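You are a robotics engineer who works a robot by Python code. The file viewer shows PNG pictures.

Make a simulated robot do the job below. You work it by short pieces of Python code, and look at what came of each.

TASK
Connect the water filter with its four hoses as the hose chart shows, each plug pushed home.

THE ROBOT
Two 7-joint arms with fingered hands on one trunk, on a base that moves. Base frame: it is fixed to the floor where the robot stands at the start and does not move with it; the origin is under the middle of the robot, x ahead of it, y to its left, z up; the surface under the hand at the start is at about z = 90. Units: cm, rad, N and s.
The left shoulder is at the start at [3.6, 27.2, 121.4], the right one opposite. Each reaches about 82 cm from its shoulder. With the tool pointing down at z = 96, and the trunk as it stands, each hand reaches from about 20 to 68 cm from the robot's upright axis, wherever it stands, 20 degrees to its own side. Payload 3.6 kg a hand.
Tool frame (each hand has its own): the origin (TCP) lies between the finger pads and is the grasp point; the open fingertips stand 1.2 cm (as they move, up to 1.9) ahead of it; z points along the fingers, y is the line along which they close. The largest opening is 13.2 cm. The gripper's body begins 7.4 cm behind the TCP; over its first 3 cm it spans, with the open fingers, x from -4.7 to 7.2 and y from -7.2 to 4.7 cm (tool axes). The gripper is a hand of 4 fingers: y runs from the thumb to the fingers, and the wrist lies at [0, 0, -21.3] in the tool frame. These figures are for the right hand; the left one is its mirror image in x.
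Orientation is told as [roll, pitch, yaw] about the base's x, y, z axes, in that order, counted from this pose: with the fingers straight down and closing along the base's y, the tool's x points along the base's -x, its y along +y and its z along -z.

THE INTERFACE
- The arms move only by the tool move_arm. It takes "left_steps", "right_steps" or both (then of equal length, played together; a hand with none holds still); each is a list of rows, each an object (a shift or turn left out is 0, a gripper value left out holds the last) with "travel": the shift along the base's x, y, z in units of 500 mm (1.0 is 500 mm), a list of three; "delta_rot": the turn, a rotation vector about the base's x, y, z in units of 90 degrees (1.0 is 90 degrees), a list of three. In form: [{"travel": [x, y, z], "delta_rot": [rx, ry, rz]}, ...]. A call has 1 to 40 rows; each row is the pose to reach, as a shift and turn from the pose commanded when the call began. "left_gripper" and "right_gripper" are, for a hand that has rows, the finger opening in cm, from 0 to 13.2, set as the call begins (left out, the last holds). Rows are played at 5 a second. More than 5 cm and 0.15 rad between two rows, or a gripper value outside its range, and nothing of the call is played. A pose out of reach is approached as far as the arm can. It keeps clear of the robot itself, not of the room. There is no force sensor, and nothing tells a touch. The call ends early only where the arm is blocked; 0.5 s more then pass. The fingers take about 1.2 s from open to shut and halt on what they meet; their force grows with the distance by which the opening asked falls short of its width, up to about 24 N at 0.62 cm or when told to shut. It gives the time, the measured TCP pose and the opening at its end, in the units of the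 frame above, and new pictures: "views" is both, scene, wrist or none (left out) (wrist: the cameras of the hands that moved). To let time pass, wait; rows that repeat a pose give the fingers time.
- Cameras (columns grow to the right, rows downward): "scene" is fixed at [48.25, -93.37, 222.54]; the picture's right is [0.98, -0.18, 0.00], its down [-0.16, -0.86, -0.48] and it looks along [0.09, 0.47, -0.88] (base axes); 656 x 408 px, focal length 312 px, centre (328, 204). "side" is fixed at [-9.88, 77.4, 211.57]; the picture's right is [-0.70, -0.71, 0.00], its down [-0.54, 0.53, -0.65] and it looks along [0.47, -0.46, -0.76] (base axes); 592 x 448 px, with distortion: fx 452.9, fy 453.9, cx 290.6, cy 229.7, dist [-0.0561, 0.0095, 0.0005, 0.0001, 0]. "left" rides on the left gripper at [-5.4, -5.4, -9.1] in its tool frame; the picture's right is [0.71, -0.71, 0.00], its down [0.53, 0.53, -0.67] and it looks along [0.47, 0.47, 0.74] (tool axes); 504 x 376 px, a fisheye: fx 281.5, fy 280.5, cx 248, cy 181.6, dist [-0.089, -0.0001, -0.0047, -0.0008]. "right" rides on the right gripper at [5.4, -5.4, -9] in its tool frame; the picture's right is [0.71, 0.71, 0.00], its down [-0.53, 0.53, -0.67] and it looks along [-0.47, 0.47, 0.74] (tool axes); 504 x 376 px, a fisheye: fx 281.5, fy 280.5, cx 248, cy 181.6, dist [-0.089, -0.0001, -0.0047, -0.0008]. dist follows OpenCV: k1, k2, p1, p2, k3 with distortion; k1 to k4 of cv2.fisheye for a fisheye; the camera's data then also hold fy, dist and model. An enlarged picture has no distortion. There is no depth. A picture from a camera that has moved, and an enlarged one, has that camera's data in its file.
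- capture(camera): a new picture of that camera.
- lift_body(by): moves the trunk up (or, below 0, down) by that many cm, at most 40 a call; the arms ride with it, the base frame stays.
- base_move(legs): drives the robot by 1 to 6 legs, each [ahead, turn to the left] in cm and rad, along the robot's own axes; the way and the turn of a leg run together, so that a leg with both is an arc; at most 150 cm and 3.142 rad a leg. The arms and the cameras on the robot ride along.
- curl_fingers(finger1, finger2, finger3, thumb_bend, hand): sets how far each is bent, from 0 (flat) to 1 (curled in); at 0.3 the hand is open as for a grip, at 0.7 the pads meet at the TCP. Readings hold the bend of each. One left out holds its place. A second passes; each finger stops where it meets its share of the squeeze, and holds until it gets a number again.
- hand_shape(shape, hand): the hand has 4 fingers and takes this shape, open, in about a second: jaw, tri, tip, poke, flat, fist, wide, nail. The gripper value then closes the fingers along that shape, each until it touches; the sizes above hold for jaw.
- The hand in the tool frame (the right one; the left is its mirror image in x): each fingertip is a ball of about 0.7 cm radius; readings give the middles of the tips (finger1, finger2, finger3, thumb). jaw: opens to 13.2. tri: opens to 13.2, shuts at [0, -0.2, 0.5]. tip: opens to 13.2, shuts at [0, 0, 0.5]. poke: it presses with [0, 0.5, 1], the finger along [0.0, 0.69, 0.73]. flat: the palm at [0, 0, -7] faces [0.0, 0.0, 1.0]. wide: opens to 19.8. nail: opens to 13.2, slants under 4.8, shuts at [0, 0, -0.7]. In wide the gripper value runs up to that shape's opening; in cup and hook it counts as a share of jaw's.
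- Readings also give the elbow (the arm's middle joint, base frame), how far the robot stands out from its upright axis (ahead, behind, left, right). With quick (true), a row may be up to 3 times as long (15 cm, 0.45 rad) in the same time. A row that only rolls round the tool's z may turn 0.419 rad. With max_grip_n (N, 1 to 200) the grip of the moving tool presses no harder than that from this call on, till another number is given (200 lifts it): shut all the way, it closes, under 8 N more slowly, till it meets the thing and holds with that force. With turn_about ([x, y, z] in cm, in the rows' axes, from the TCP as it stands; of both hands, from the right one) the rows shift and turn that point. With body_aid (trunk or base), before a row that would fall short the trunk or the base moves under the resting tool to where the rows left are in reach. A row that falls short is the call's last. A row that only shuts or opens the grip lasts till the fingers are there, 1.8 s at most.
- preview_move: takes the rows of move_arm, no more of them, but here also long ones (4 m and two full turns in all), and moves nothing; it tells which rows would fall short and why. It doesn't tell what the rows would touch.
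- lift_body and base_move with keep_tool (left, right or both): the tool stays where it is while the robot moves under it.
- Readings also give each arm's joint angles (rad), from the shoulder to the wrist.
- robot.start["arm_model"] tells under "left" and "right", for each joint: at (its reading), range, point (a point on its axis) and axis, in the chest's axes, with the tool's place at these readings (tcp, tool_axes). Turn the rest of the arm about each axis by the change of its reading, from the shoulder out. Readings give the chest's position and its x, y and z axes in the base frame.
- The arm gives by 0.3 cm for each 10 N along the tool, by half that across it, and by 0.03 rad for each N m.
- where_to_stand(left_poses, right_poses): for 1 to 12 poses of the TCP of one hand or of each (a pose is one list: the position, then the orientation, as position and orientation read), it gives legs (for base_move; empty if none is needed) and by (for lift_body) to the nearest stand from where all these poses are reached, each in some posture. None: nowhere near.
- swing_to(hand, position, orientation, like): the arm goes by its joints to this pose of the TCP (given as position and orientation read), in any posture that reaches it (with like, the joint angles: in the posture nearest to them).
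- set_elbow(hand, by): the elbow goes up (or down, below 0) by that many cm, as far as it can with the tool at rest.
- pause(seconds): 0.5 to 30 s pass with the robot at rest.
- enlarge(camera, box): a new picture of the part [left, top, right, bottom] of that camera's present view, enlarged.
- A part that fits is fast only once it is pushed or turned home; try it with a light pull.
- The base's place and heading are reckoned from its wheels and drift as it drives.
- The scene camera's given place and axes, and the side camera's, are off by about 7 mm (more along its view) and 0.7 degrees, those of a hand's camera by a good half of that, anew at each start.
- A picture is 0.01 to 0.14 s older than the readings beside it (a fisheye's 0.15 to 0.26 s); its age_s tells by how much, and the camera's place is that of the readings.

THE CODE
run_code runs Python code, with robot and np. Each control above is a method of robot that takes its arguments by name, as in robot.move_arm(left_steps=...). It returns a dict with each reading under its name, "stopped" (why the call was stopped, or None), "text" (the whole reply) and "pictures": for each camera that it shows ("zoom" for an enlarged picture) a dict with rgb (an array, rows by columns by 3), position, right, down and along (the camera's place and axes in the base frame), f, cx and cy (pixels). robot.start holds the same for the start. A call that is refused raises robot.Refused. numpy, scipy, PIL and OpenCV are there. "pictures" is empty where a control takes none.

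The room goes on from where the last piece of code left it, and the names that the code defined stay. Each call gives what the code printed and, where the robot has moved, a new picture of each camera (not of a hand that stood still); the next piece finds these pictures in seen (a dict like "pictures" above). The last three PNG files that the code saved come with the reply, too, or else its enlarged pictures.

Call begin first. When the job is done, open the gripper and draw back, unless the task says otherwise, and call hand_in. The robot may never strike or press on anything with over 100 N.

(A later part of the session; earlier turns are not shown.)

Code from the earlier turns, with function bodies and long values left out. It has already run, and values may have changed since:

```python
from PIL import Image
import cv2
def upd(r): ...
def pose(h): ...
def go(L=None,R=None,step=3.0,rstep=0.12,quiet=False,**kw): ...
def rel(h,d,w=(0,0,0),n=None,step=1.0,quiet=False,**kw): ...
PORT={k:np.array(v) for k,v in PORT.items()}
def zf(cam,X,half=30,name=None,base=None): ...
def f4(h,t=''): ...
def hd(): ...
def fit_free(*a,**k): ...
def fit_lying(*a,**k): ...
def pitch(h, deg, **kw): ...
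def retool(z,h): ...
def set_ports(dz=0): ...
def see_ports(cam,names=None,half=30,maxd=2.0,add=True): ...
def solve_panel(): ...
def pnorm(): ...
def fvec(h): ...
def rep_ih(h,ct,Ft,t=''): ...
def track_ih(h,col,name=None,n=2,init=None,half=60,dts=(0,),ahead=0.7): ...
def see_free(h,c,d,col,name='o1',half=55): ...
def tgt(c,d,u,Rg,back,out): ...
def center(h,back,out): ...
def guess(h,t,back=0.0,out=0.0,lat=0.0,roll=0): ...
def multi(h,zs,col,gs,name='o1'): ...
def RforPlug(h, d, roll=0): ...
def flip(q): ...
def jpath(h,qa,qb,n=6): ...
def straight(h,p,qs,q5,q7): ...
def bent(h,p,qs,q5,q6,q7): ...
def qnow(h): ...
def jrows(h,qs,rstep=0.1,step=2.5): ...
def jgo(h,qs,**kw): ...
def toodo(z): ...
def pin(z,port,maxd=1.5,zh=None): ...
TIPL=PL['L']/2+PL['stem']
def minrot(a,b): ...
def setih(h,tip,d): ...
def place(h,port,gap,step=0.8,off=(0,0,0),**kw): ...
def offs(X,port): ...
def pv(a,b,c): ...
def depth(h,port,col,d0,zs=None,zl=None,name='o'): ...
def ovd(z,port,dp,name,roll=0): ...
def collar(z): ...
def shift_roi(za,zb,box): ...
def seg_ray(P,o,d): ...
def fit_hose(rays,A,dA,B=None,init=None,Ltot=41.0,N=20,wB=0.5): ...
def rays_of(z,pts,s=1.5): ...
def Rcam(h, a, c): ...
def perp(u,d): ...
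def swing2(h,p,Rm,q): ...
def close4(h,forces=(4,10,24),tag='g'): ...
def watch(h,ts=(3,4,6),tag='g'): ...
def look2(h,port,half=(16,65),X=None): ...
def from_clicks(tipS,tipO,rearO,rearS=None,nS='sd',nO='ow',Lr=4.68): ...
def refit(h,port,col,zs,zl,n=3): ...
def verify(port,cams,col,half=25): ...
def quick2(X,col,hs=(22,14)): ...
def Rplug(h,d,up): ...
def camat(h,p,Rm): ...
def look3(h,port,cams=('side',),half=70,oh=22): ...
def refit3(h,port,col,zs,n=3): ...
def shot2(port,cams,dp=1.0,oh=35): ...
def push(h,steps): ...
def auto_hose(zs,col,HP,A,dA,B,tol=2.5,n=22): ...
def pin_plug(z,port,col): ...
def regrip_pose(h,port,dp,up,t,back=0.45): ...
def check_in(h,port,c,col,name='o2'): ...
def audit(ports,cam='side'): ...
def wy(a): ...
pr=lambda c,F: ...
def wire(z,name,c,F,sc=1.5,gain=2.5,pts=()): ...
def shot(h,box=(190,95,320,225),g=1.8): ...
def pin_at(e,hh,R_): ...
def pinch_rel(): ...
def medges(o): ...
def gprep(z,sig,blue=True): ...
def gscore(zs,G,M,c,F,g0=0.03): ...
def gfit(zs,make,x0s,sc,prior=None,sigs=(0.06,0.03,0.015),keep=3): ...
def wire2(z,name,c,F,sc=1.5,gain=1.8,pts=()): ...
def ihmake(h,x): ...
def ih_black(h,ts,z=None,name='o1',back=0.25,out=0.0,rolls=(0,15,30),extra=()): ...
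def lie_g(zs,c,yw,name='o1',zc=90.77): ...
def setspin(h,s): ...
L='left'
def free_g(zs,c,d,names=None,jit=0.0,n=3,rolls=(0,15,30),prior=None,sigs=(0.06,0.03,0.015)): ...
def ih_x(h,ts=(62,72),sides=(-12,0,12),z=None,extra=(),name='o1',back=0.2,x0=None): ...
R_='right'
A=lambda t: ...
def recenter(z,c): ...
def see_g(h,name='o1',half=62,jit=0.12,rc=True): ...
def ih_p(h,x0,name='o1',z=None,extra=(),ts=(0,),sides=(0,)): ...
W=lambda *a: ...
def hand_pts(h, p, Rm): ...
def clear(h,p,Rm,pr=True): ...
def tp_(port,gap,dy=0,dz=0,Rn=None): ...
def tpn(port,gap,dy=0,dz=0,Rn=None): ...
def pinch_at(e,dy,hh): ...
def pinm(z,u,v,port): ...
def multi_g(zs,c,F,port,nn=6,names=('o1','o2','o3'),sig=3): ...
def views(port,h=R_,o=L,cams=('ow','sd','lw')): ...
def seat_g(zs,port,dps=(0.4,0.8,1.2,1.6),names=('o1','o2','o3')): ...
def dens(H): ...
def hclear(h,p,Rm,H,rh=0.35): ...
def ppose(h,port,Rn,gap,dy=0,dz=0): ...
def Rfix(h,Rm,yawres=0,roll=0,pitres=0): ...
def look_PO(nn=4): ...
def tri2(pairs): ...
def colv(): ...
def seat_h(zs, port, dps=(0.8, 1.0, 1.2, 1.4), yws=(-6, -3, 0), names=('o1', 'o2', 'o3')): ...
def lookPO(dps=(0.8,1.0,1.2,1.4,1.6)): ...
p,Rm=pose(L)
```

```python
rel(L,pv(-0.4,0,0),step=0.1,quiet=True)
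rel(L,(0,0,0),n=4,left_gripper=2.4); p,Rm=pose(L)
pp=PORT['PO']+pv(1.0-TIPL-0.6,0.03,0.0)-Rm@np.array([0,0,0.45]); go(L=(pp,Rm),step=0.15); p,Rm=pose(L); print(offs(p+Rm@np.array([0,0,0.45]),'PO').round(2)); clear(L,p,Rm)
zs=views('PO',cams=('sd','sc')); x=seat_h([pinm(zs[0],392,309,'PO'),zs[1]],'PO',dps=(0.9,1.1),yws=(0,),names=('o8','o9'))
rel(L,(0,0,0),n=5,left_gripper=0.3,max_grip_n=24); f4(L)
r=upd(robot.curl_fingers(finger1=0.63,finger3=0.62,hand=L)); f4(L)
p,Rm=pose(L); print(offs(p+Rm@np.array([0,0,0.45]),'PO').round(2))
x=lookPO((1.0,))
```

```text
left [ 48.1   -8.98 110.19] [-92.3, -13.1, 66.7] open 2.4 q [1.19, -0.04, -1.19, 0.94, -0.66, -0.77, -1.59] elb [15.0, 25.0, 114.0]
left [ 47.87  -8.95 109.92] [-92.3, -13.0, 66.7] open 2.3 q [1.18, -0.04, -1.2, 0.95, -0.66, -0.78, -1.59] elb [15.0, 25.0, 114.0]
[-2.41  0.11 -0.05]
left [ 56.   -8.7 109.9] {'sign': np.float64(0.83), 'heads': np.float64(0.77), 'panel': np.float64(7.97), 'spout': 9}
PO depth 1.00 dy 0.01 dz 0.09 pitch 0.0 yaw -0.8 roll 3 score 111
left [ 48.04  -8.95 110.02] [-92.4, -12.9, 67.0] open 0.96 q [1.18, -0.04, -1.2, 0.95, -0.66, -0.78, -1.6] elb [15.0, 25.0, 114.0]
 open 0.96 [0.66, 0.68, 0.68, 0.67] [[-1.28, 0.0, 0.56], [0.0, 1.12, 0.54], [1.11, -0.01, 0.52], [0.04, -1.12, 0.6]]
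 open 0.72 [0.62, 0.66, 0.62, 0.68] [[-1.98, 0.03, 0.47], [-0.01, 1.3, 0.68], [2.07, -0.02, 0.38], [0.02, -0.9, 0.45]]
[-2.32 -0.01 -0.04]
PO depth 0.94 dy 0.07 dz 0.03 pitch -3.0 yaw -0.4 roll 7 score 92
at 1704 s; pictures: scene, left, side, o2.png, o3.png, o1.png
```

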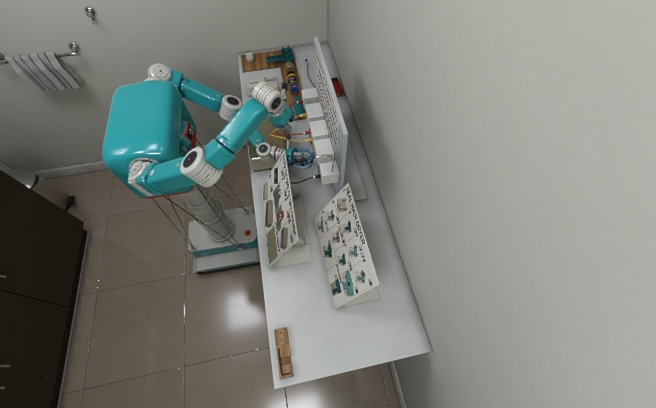

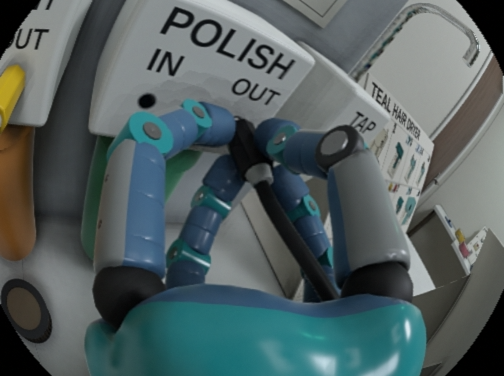

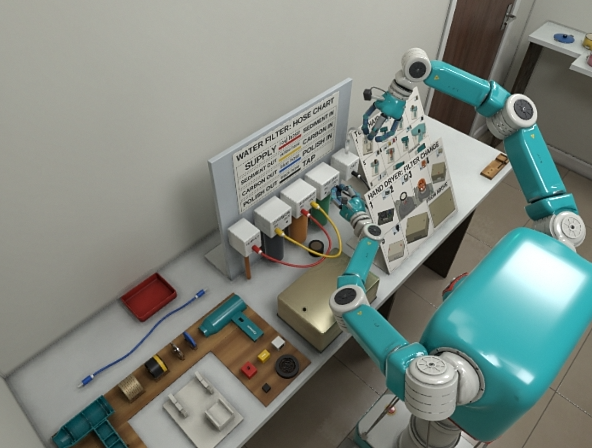

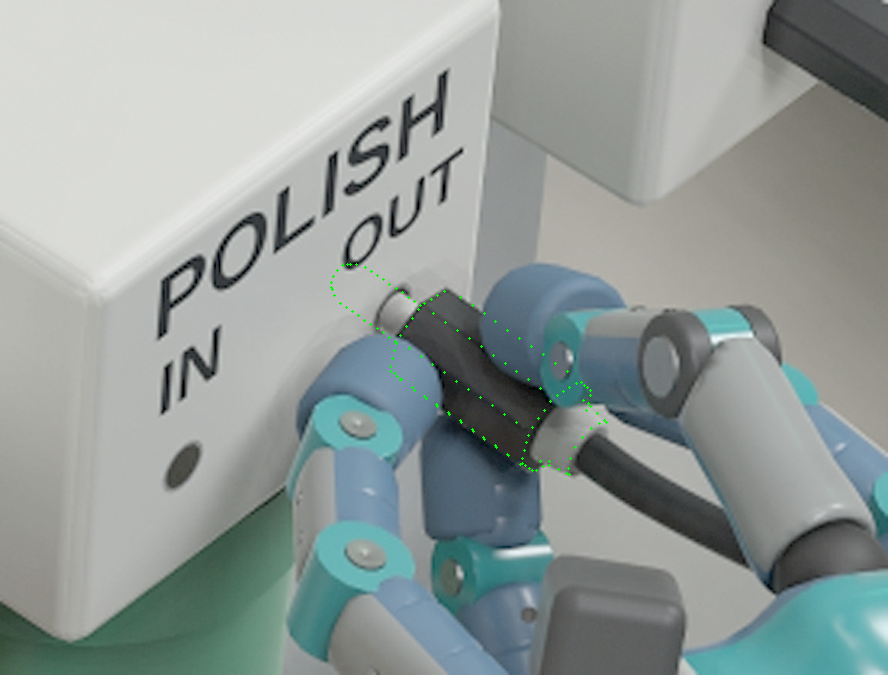

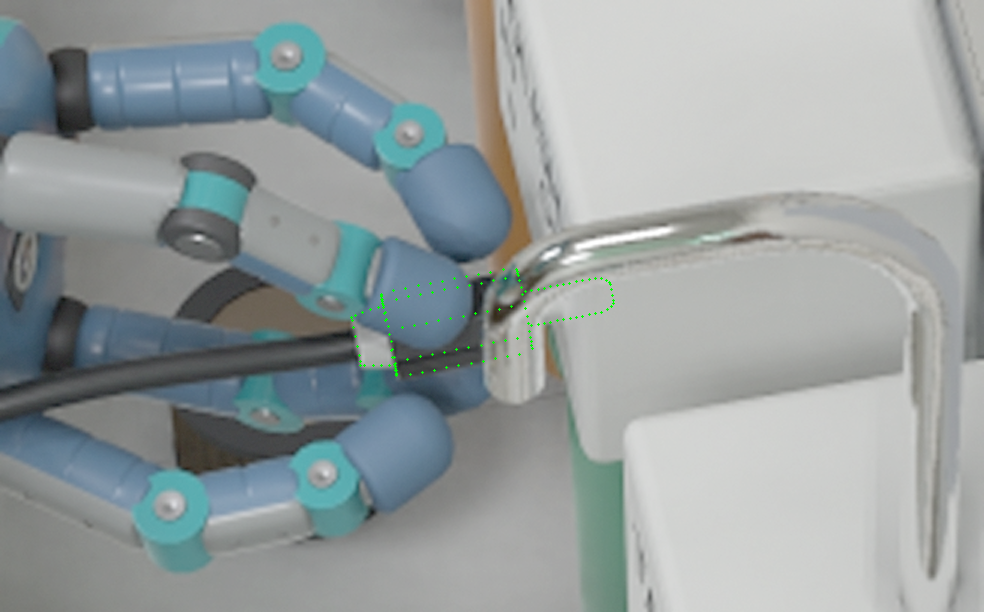

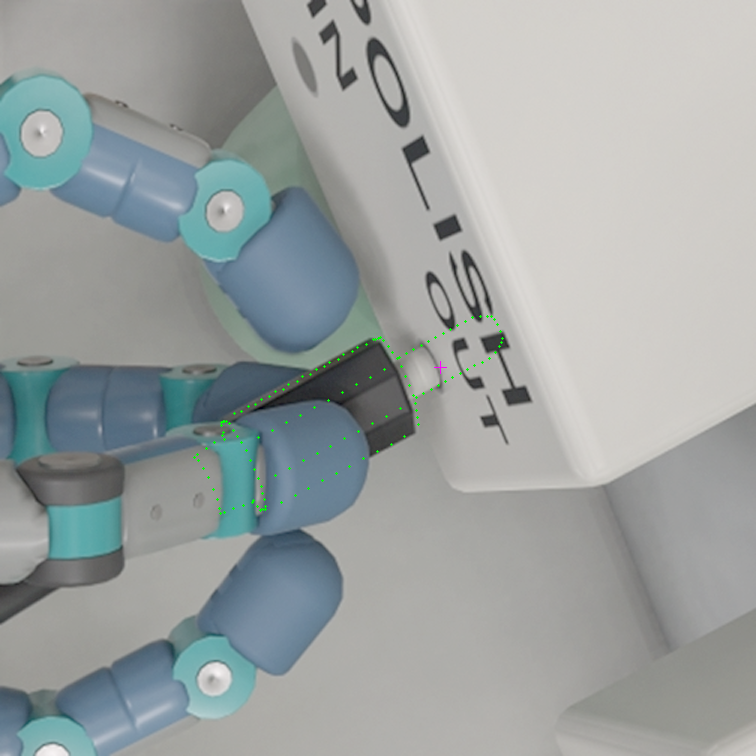

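```python
rel(L,pv(0,0.05,0.22),step=0.1,quiet=True); f4(L)
push(L,[0.4,0.3,0.3]); x=lookPO()
```

```text
open 0.63 [0.63, 0.65, 0.62, 0.68] [[-1.89, 0.03, 0.46], [0.01, 1.43, 0.51], [2.07, -0.02, 0.38], [0.02, -0.9, 0.45]]
cmd 0.40 moved -0.00 [ 0.   -0.03 -0.07]
cmd 0.70 moved 0.04 [ 0.04 -0.08 -0.07]
cmd 1.00 moved 0.15 [ 0.15 -0.2   0.11]
 open 0.57 [0.63, 0.64, 0.62, 0.68] [[-1.89, 0.03, 0.46], [0.03, 1.54, 0.73], [2.07, -0.02, 0.38], [-0.02, -0.7, 0.45]]
PO depth 0.92 dy 0.05 dz -0.02 pitch -4.2 yaw 0.1 roll 11 score 99
at 1708 s; pictures: scene, side, o2.png, o3.png, o1.png
```

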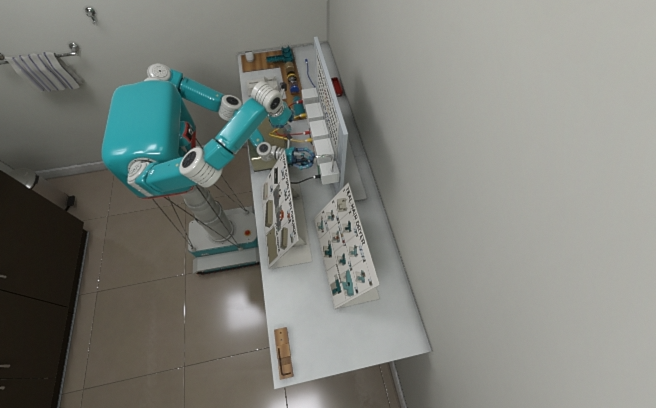

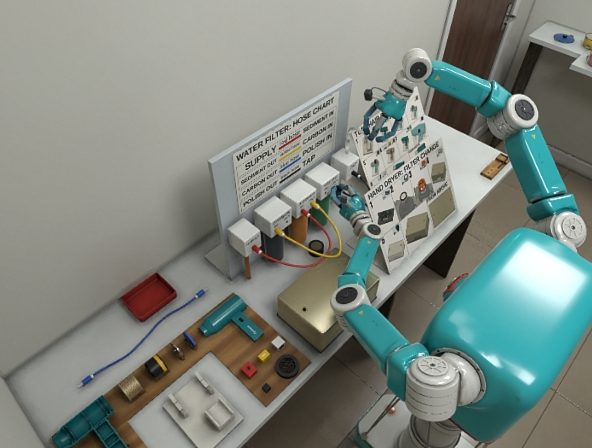

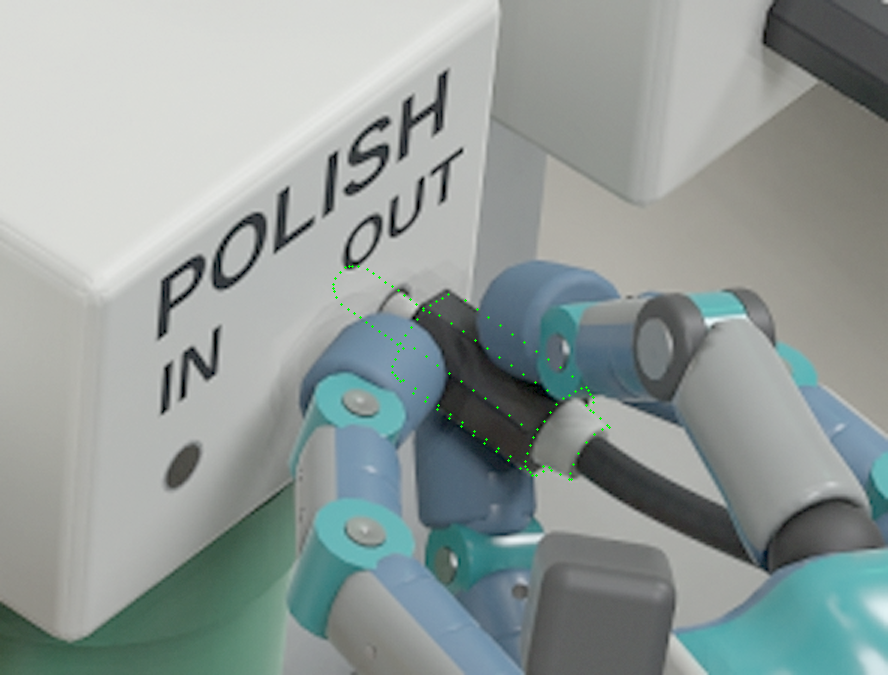

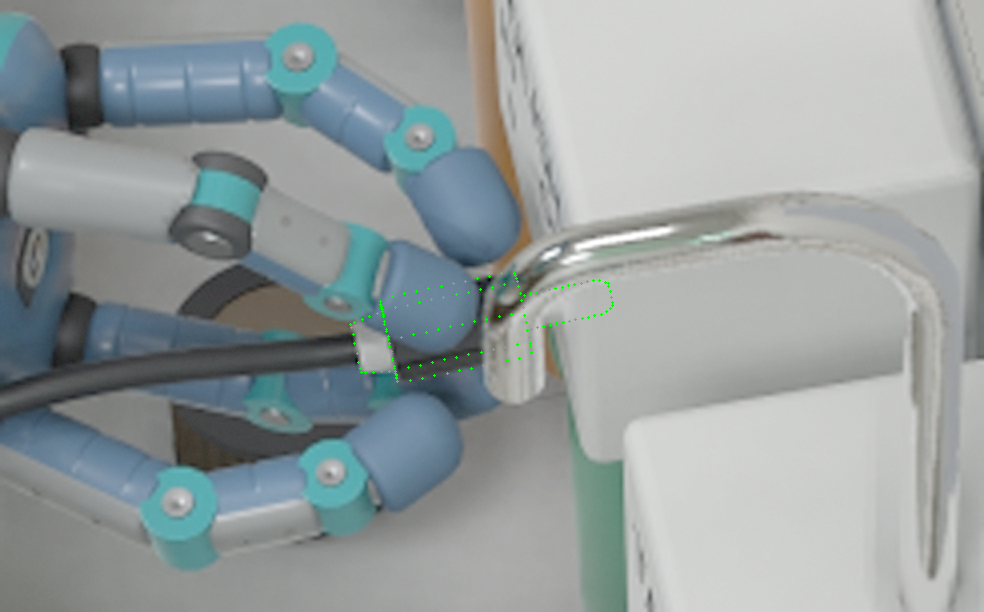

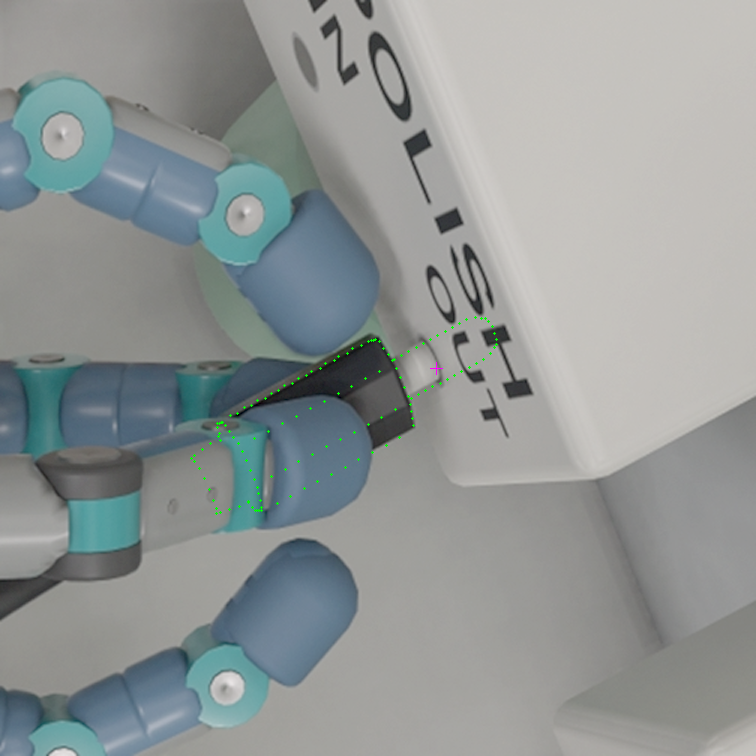

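```python
rel(L,pv(-0.8,0,0),step=0.15,quiet=True)
rel(L,(0,0,0),n=4,left_gripper=2.4); p,Rm=pose(L)
pp=PORT['PO']+pv(1.0-TIPL-0.65,-0.05,0.03)-Rm@np.array([0,0,0.45]); go(L=(pp,Rm),step=0.15); p,Rm=pose(L); print(offs(p+Rm@np.array([0,0,0.45]),'PO').round(2)); clear(L,p,Rm)
rel(L,(0,0,0),n=5,left_gripper=0.4,max_grip_n=24); f4(L)
p,Rm=pose(L); print(offs(p+Rm@np.array([0,0,0.45]),'PO').round(2))
x=lookPO((1.0,))
```

```text
left [ 48.07  -8.89 110.02] [-92.3, -13.1, 66.7] open 2.34 q [1.19, -0.04, -1.19, 0.95, -0.66, -0.77, -1.6] elb [15.0, 25.0, 114.0]
left [ 47.85  -9.22 109.98] [-92.3, -13.1, 66.7] open 2.34 q [1.19, -0.04, -1.19, 0.95, -0.66, -0.78, -1.6] elb [15.0, 25.0, 114.0]
[-2.43 -0.16  0.01]
left [ 56.  -9. 110.] {'sign': np.float64(0.57), 'heads': np.float64(0.77), 'panel': np.float64(7.97), 'spout': 9}
left [ 47.95  -9.   110.05] [-92.3, -13.1, 67.2] open 1.09 q [1.19, -0.04, -1.19, 0.95, -0.65, -0.79, -1.6] elb [15.0, 25.0, 114.0]
 open 1.09 [0.66, 0.67, 0.68, 0.67] [[-1.38, 0.01, 0.56], [0.03, 1.3, 0.51], [1.08, -0.01, 0.53], [0.01, -0.98, 0.35]]
[-2.32  0.06  0.08]
PO depth 0.90 dy 0.07 dz 0.02 pitch 0.2 yaw -3.5 roll 8 score 84
at 1713 s; pictures: scene, left, side, o2.png, o3.png, o1.png
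```

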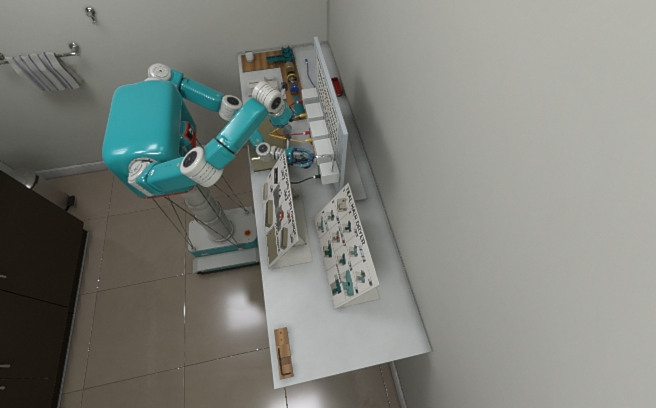

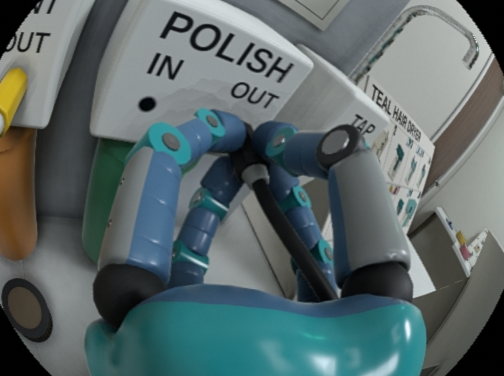

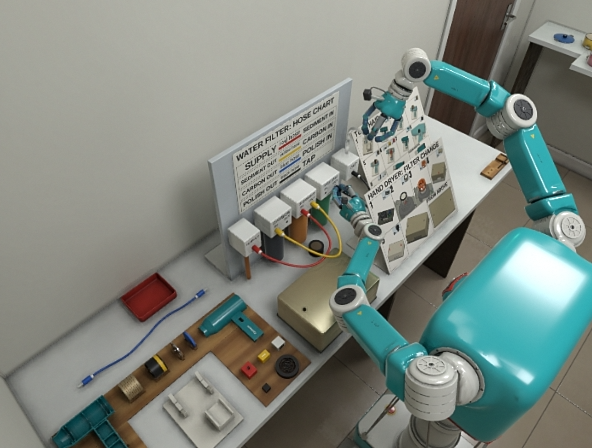

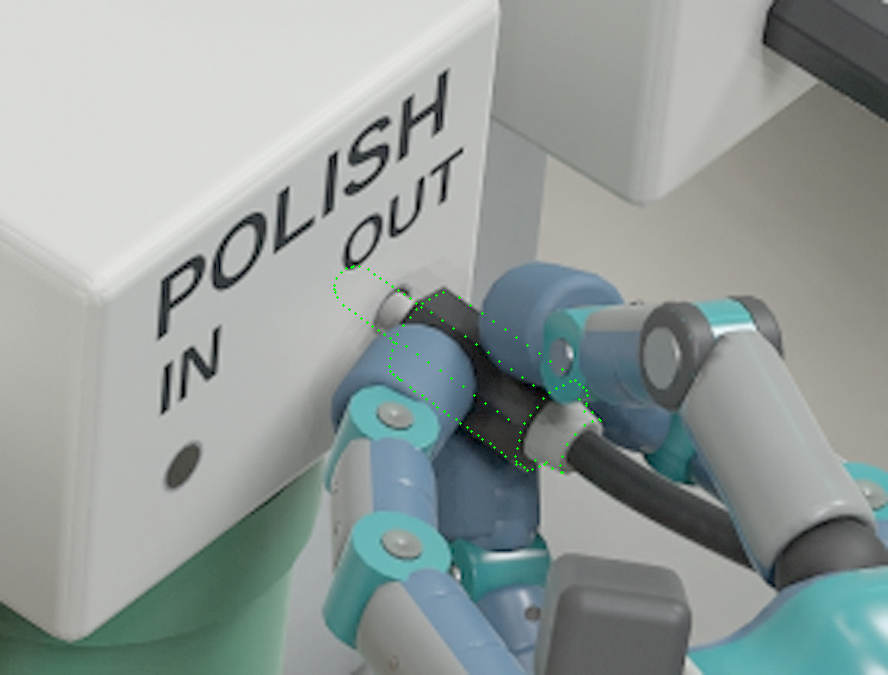

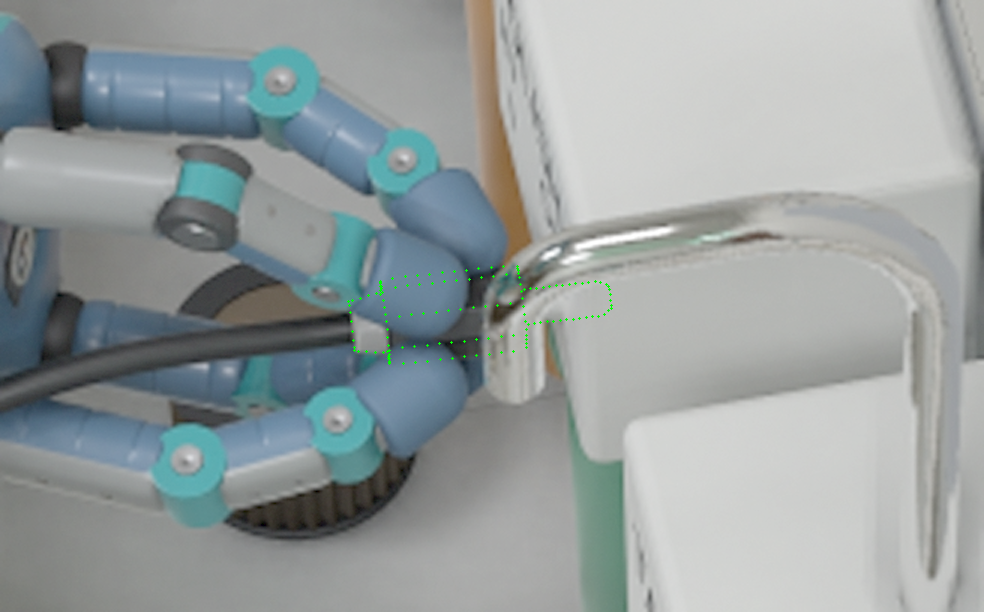

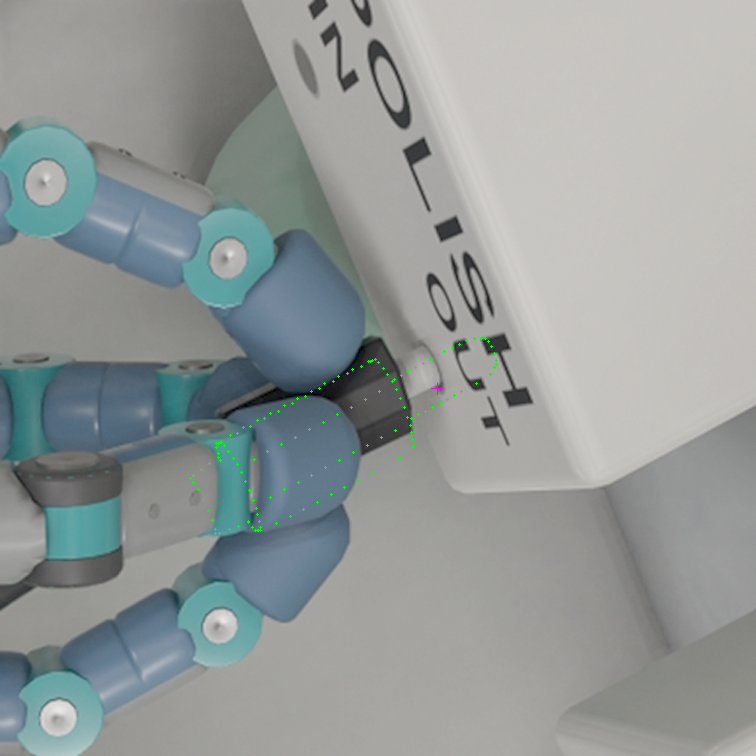

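```python
def wpush(h,dist,n=16,amp=0.12,dy=0,dz=0,**kw):
    p0=pose(h)[0].copy(); rows=[]
    for k in range(1,n+1):
        a=k*np.pi/3; e=amp*(k<n)
        rows.append({'travel':(pv(dist*k/n,dy*min(1,k/3)+e*np.sin(a),dz*min(1,k/3)+e*np.cos(a)*(k>1))/50).tolist()})
    r=upd(robot.move_arm(**{h+'_steps':rows},**kw)); print('stopped',r['stopped'],'cmd',dist,'moved',np.round([(pose(h)[0]-p0)@pv(*e) for e in np.eye(3)],2)); f4(h)
wpush(L,1.2,n=13,dy=-0.15); x=lookPO()
```

```text
stopped None cmd 1.2 moved [0.27 0.12 0.13]
 open 1.11 [0.66, 0.67, 0.68, 0.67] [[-1.38, 0.01, 0.56], [0.03, 1.3, 0.51], [1.08, -0.01, 0.53], [0.01, -0.98, 0.35]]
PO depth 1.17 dy 0.07 dz 0.05 pitch -1.5 yaw -1.4 roll 7 score 80
at 1716 s; pictures: scene, side, o2.png, o3.png, o1.png
```

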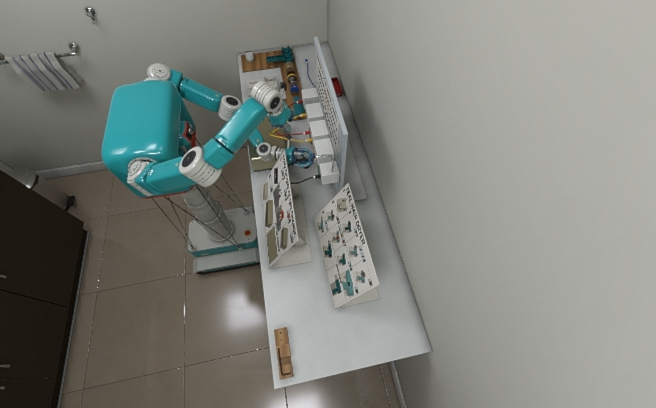

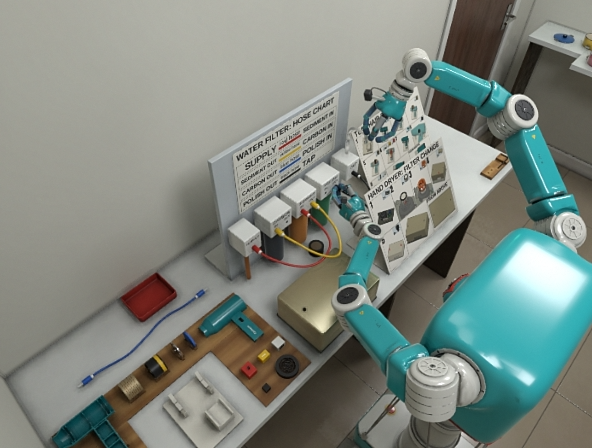

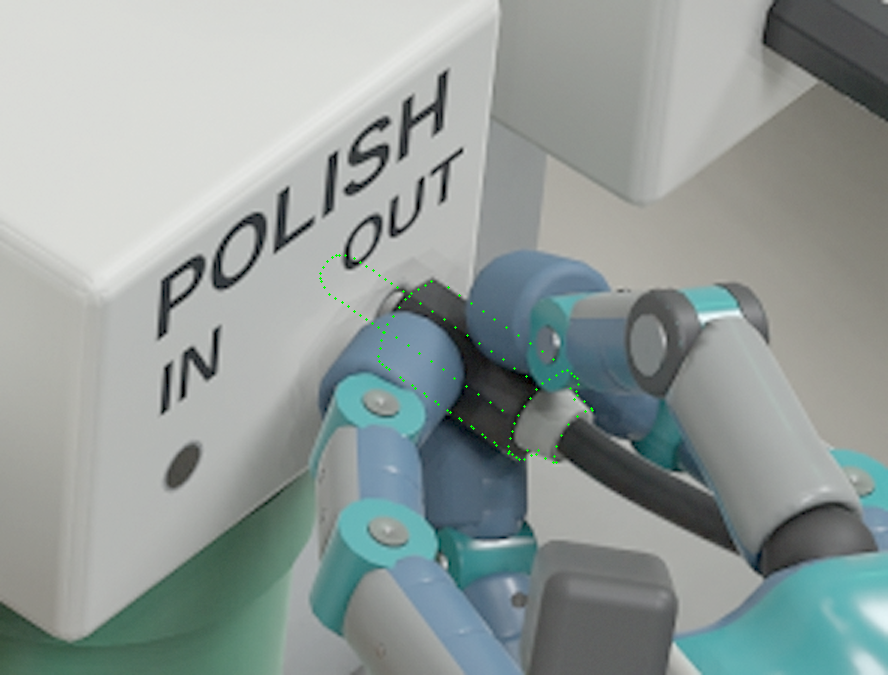

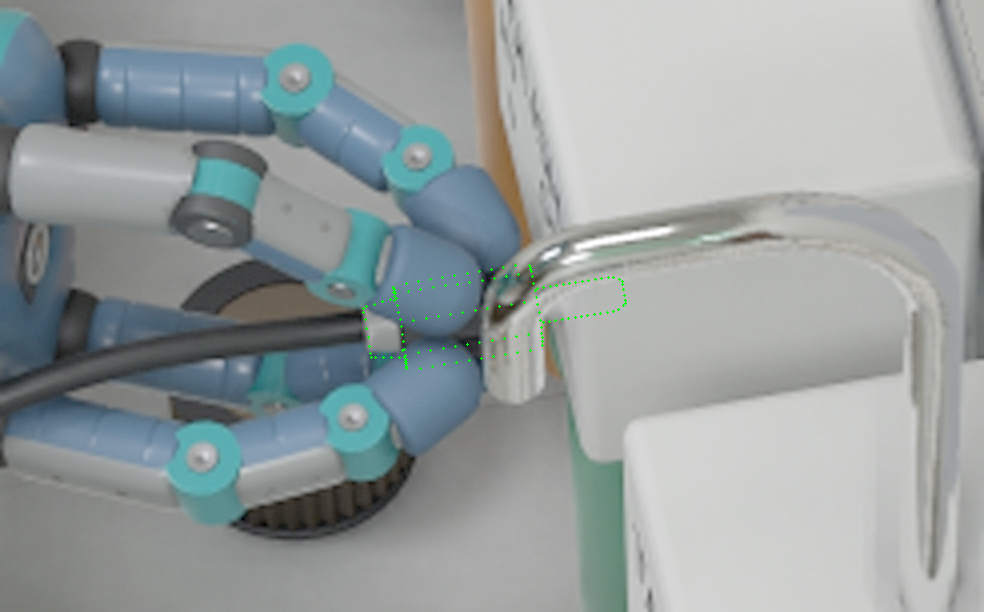

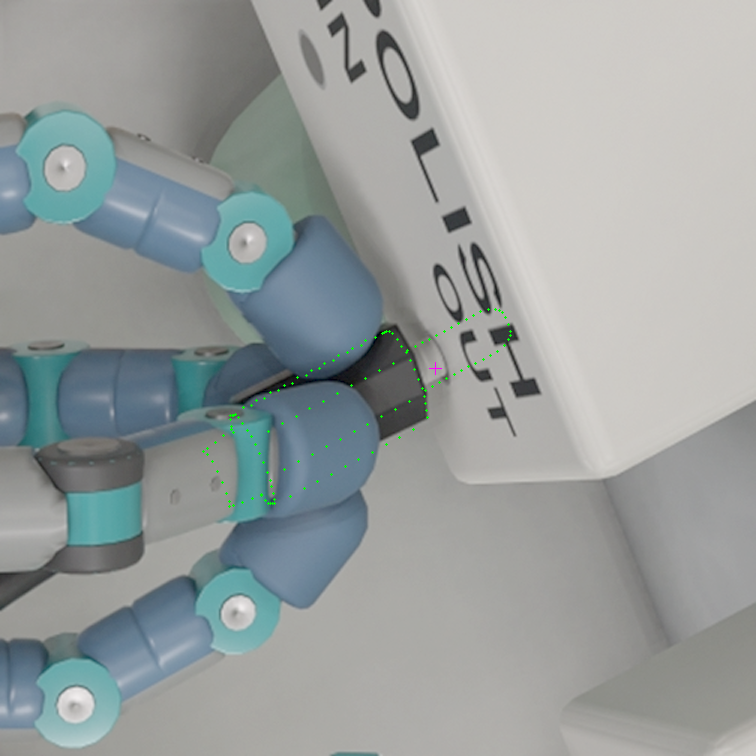

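```python
wpush(L,0.6,n=10,amp=0.1); x=lookPO((1.2,1.4,1.6))
```

```text
stopped None cmd 0.6 moved [ 0.39 -0.1  -0.05]
 open 1.14 [0.66, 0.67, 0.68, 0.67] [[-1.38, 0.01, 0.56], [0.03, 1.3, 0.51], [1.08, -0.01, 0.53], [0.01, -0.98, 0.35]]
PO depth 1.57 dy 0.09 dz 0.06 pitch -0.0 yaw -2.0 roll 6 score 84
at 1718 s; pictures: scene, left, side, o2.png, o3.png, o1.png
```

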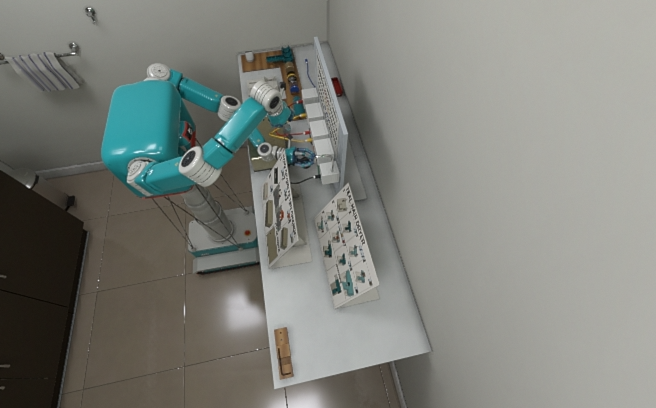

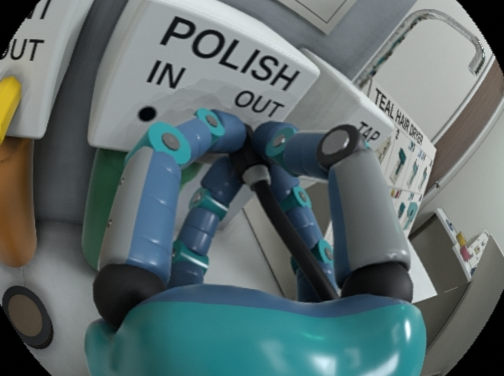

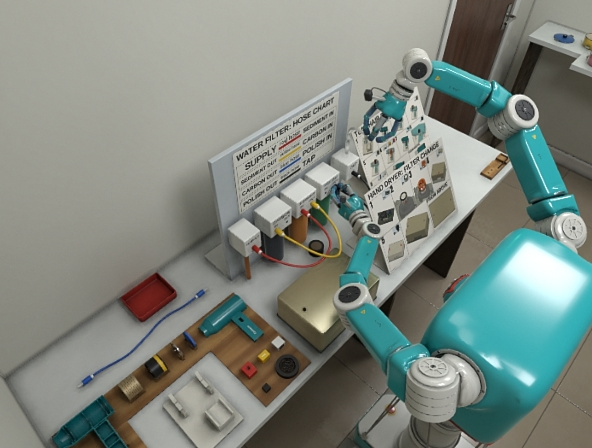

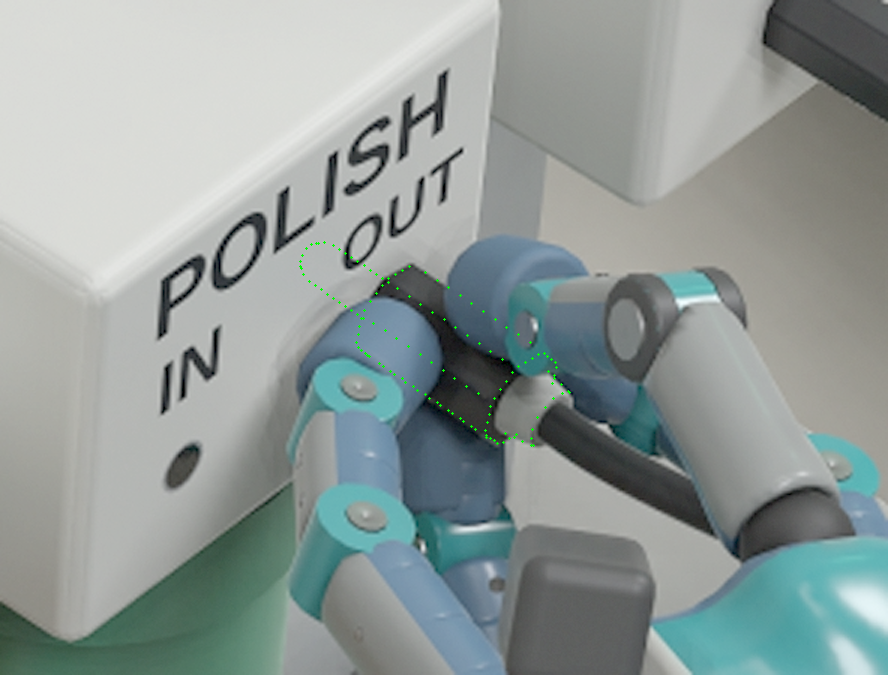

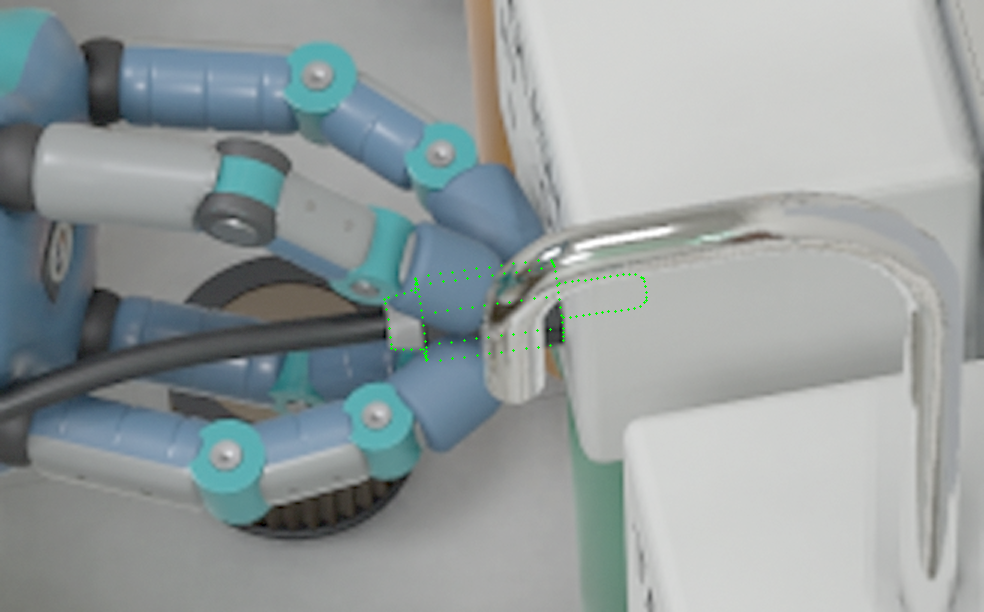

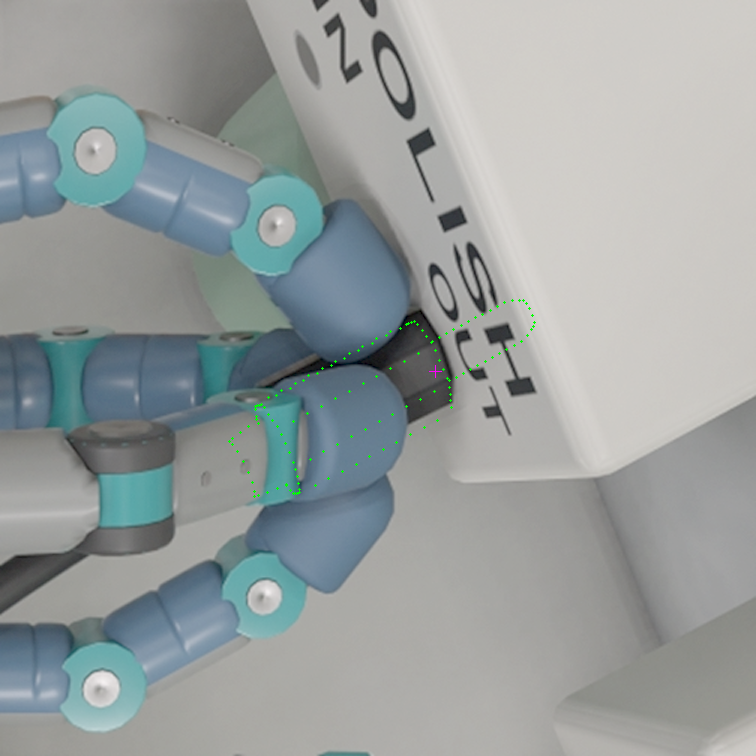

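```python
wpush(L,0.2,n=7,amp=0.08)
def dep(): 
    zs=views('PO',cams=('sd','sc')); return seat_h([pinm(zs[0],392,309,'PO'),zs[1]],'PO',dps=(1.4,1.6),yws=(0,),names=('o2','o3'))
dep()
p0=pose(L)[0].copy()
rel(L,pv(-1.3,0,0),step=0.2,quiet=True); print('neutral',offs(pose(L)[0],'PO')-offs(p0,'PO')); dep()
rel(L,pv(-0.3,0,0),step=0.1,quiet=True); print('pull',offs(pose(L)[0],'PO')-offs(p0,'PO')); dep()
rel(L,pv(0.7,0,0),step=0.15,quiet=True); dep(); rel(L,pv(-0.4,0,0),step=0.15,quiet=True)
rel(L,(0,0,0),n=4,left_gripper=2.6); x=lookPO((1.4,1.6))
```

```text
stopped None cmd 0.2 moved [ 0.01 -0.    0.01]
 open 1.15 [0.66, 0.67, 0.68, 0.67] [[-1.39, -0.03, 0.46], [0.03, 1.3, 0.51], [1.08, -0.01, 0.53], [0.01, -0.98, 0.35]]
PO depth 1.56 dy 0.06 dz 0.06 pitch -0.8 yaw -1.4 roll 6 score 80
neutral [-0.02 -0.01 -0.02]
PO depth 1.57 dy 0.08 dz 0.06 pitch -0.4 yaw -1.7 roll 6 score 84
pull [-0.04  0.01 -0.01]
PO depth 1.55 dy 0.09 dz 0.07 pitch -0.2 yaw -2.3 roll -9 score 80
PO depth 1.56 dy 0.08 dz 0.06 pitch -0.6 yaw -2.3 roll 6 score 83
left [ 48.31  -9.41 110.03] [-92.3, -13.1, 66.7] open 2.71 q [1.2, -0.06, -1.19, 0.91, -0.67, -0.76, -1.58] elb [15.0, 24.0, 114.0]
PO depth 1.54 dy 0.03 dz 0.07 pitch -0.7 yaw 0.6 roll 3 score 111
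at 1726 s; pictures: scene, right, left, side, o2.png, o3.png, o1.png
```

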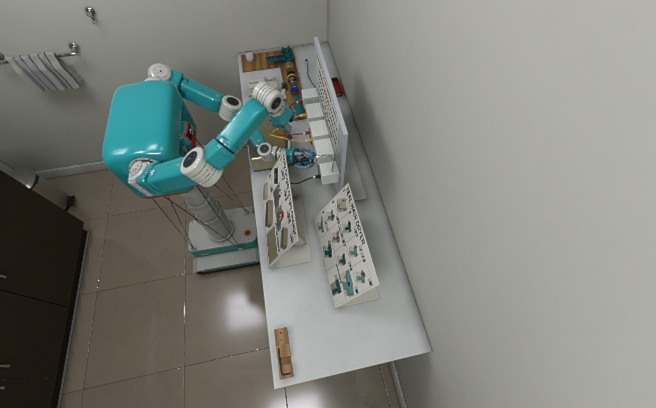

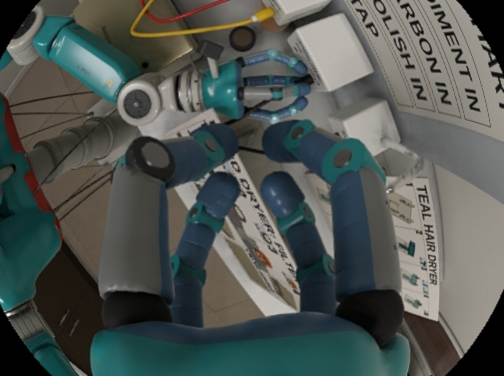

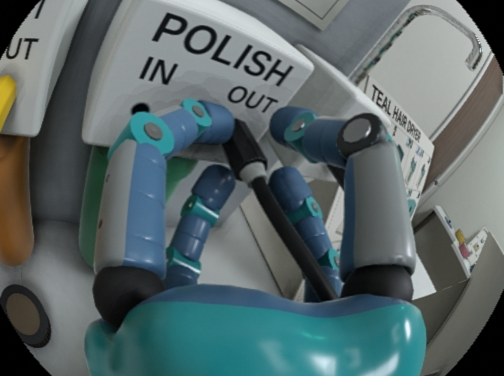

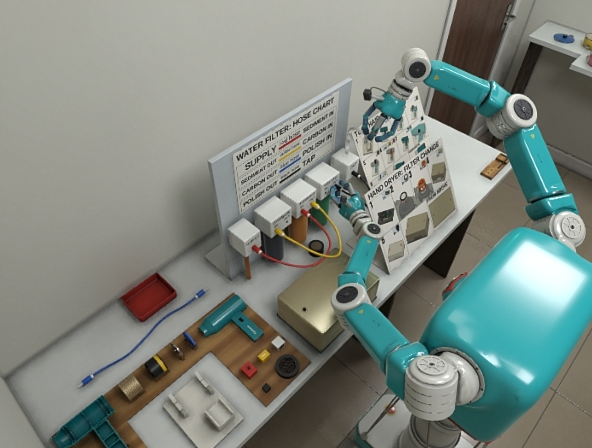

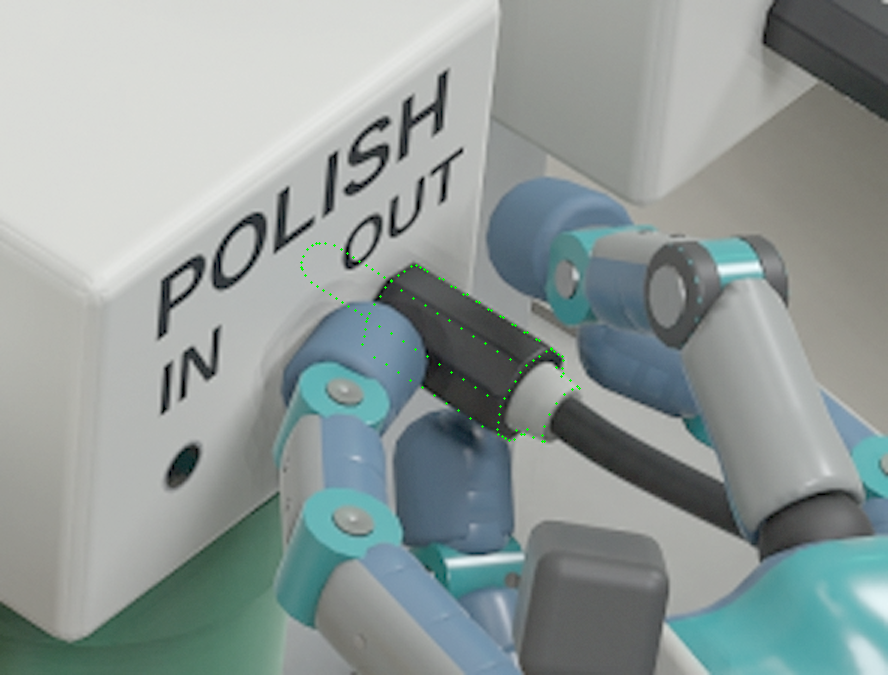

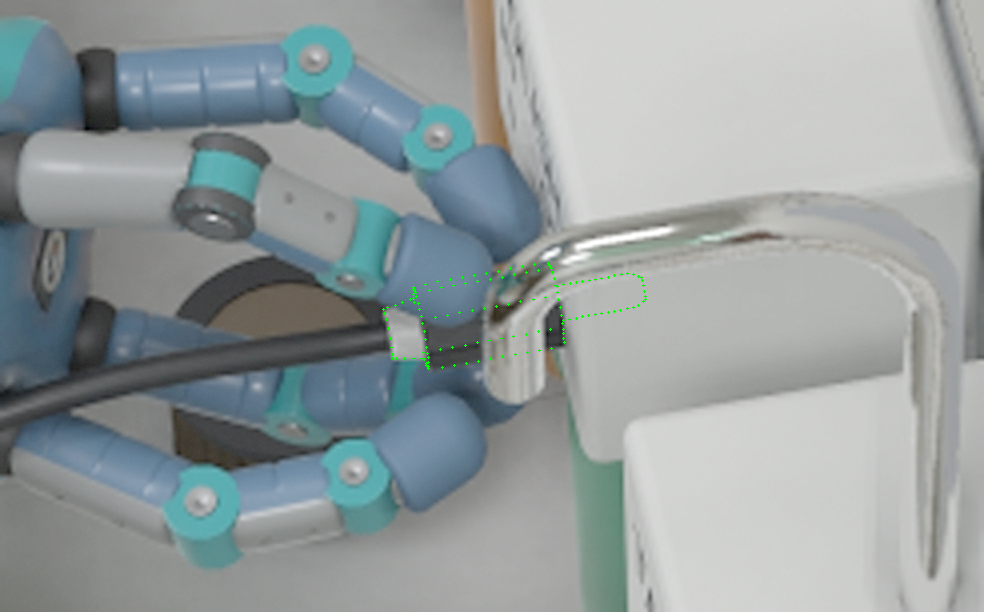

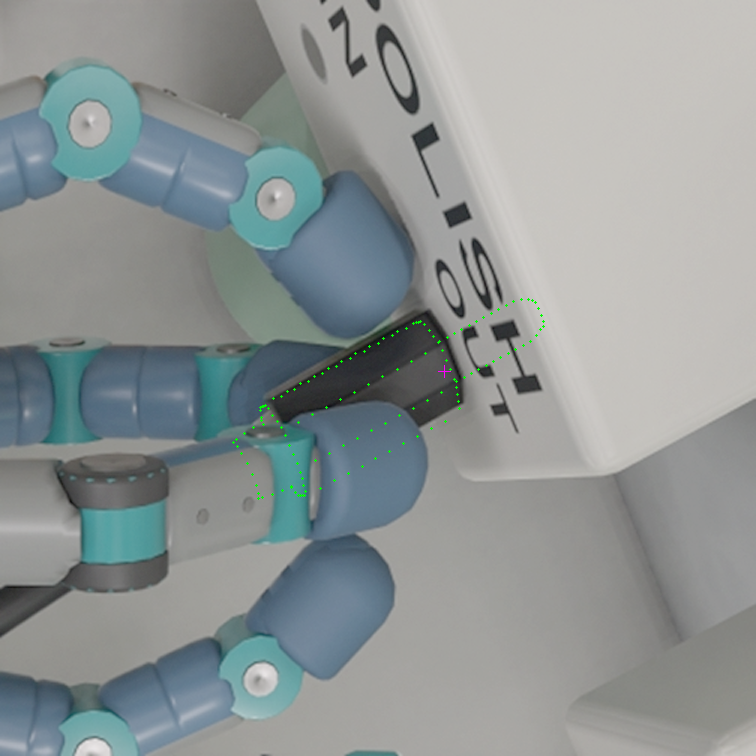

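```python
za=retool(zf(R_,W(49,-13,109),75),R_); zb=toodo(zf('scene',np.array([49,-13,109.]),18)); zc=toodo(zf('side',np.array([50,-11,110.]),26))
for z,nm in ((za,'o1'),(zb,'o2'),(zc,'o3')):
    Image.fromarray((np.clip(cv2.resize(np.array(z['rgb']).astype(np.uint8),None,fx=1.5,fy=1.5)/255.,0,1)**(1/1.6)*255).astype(np.uint8)).save(nm+'.png')
```

```text
at 1726 s; pictures: o1.png, o2.png, o3.png
```

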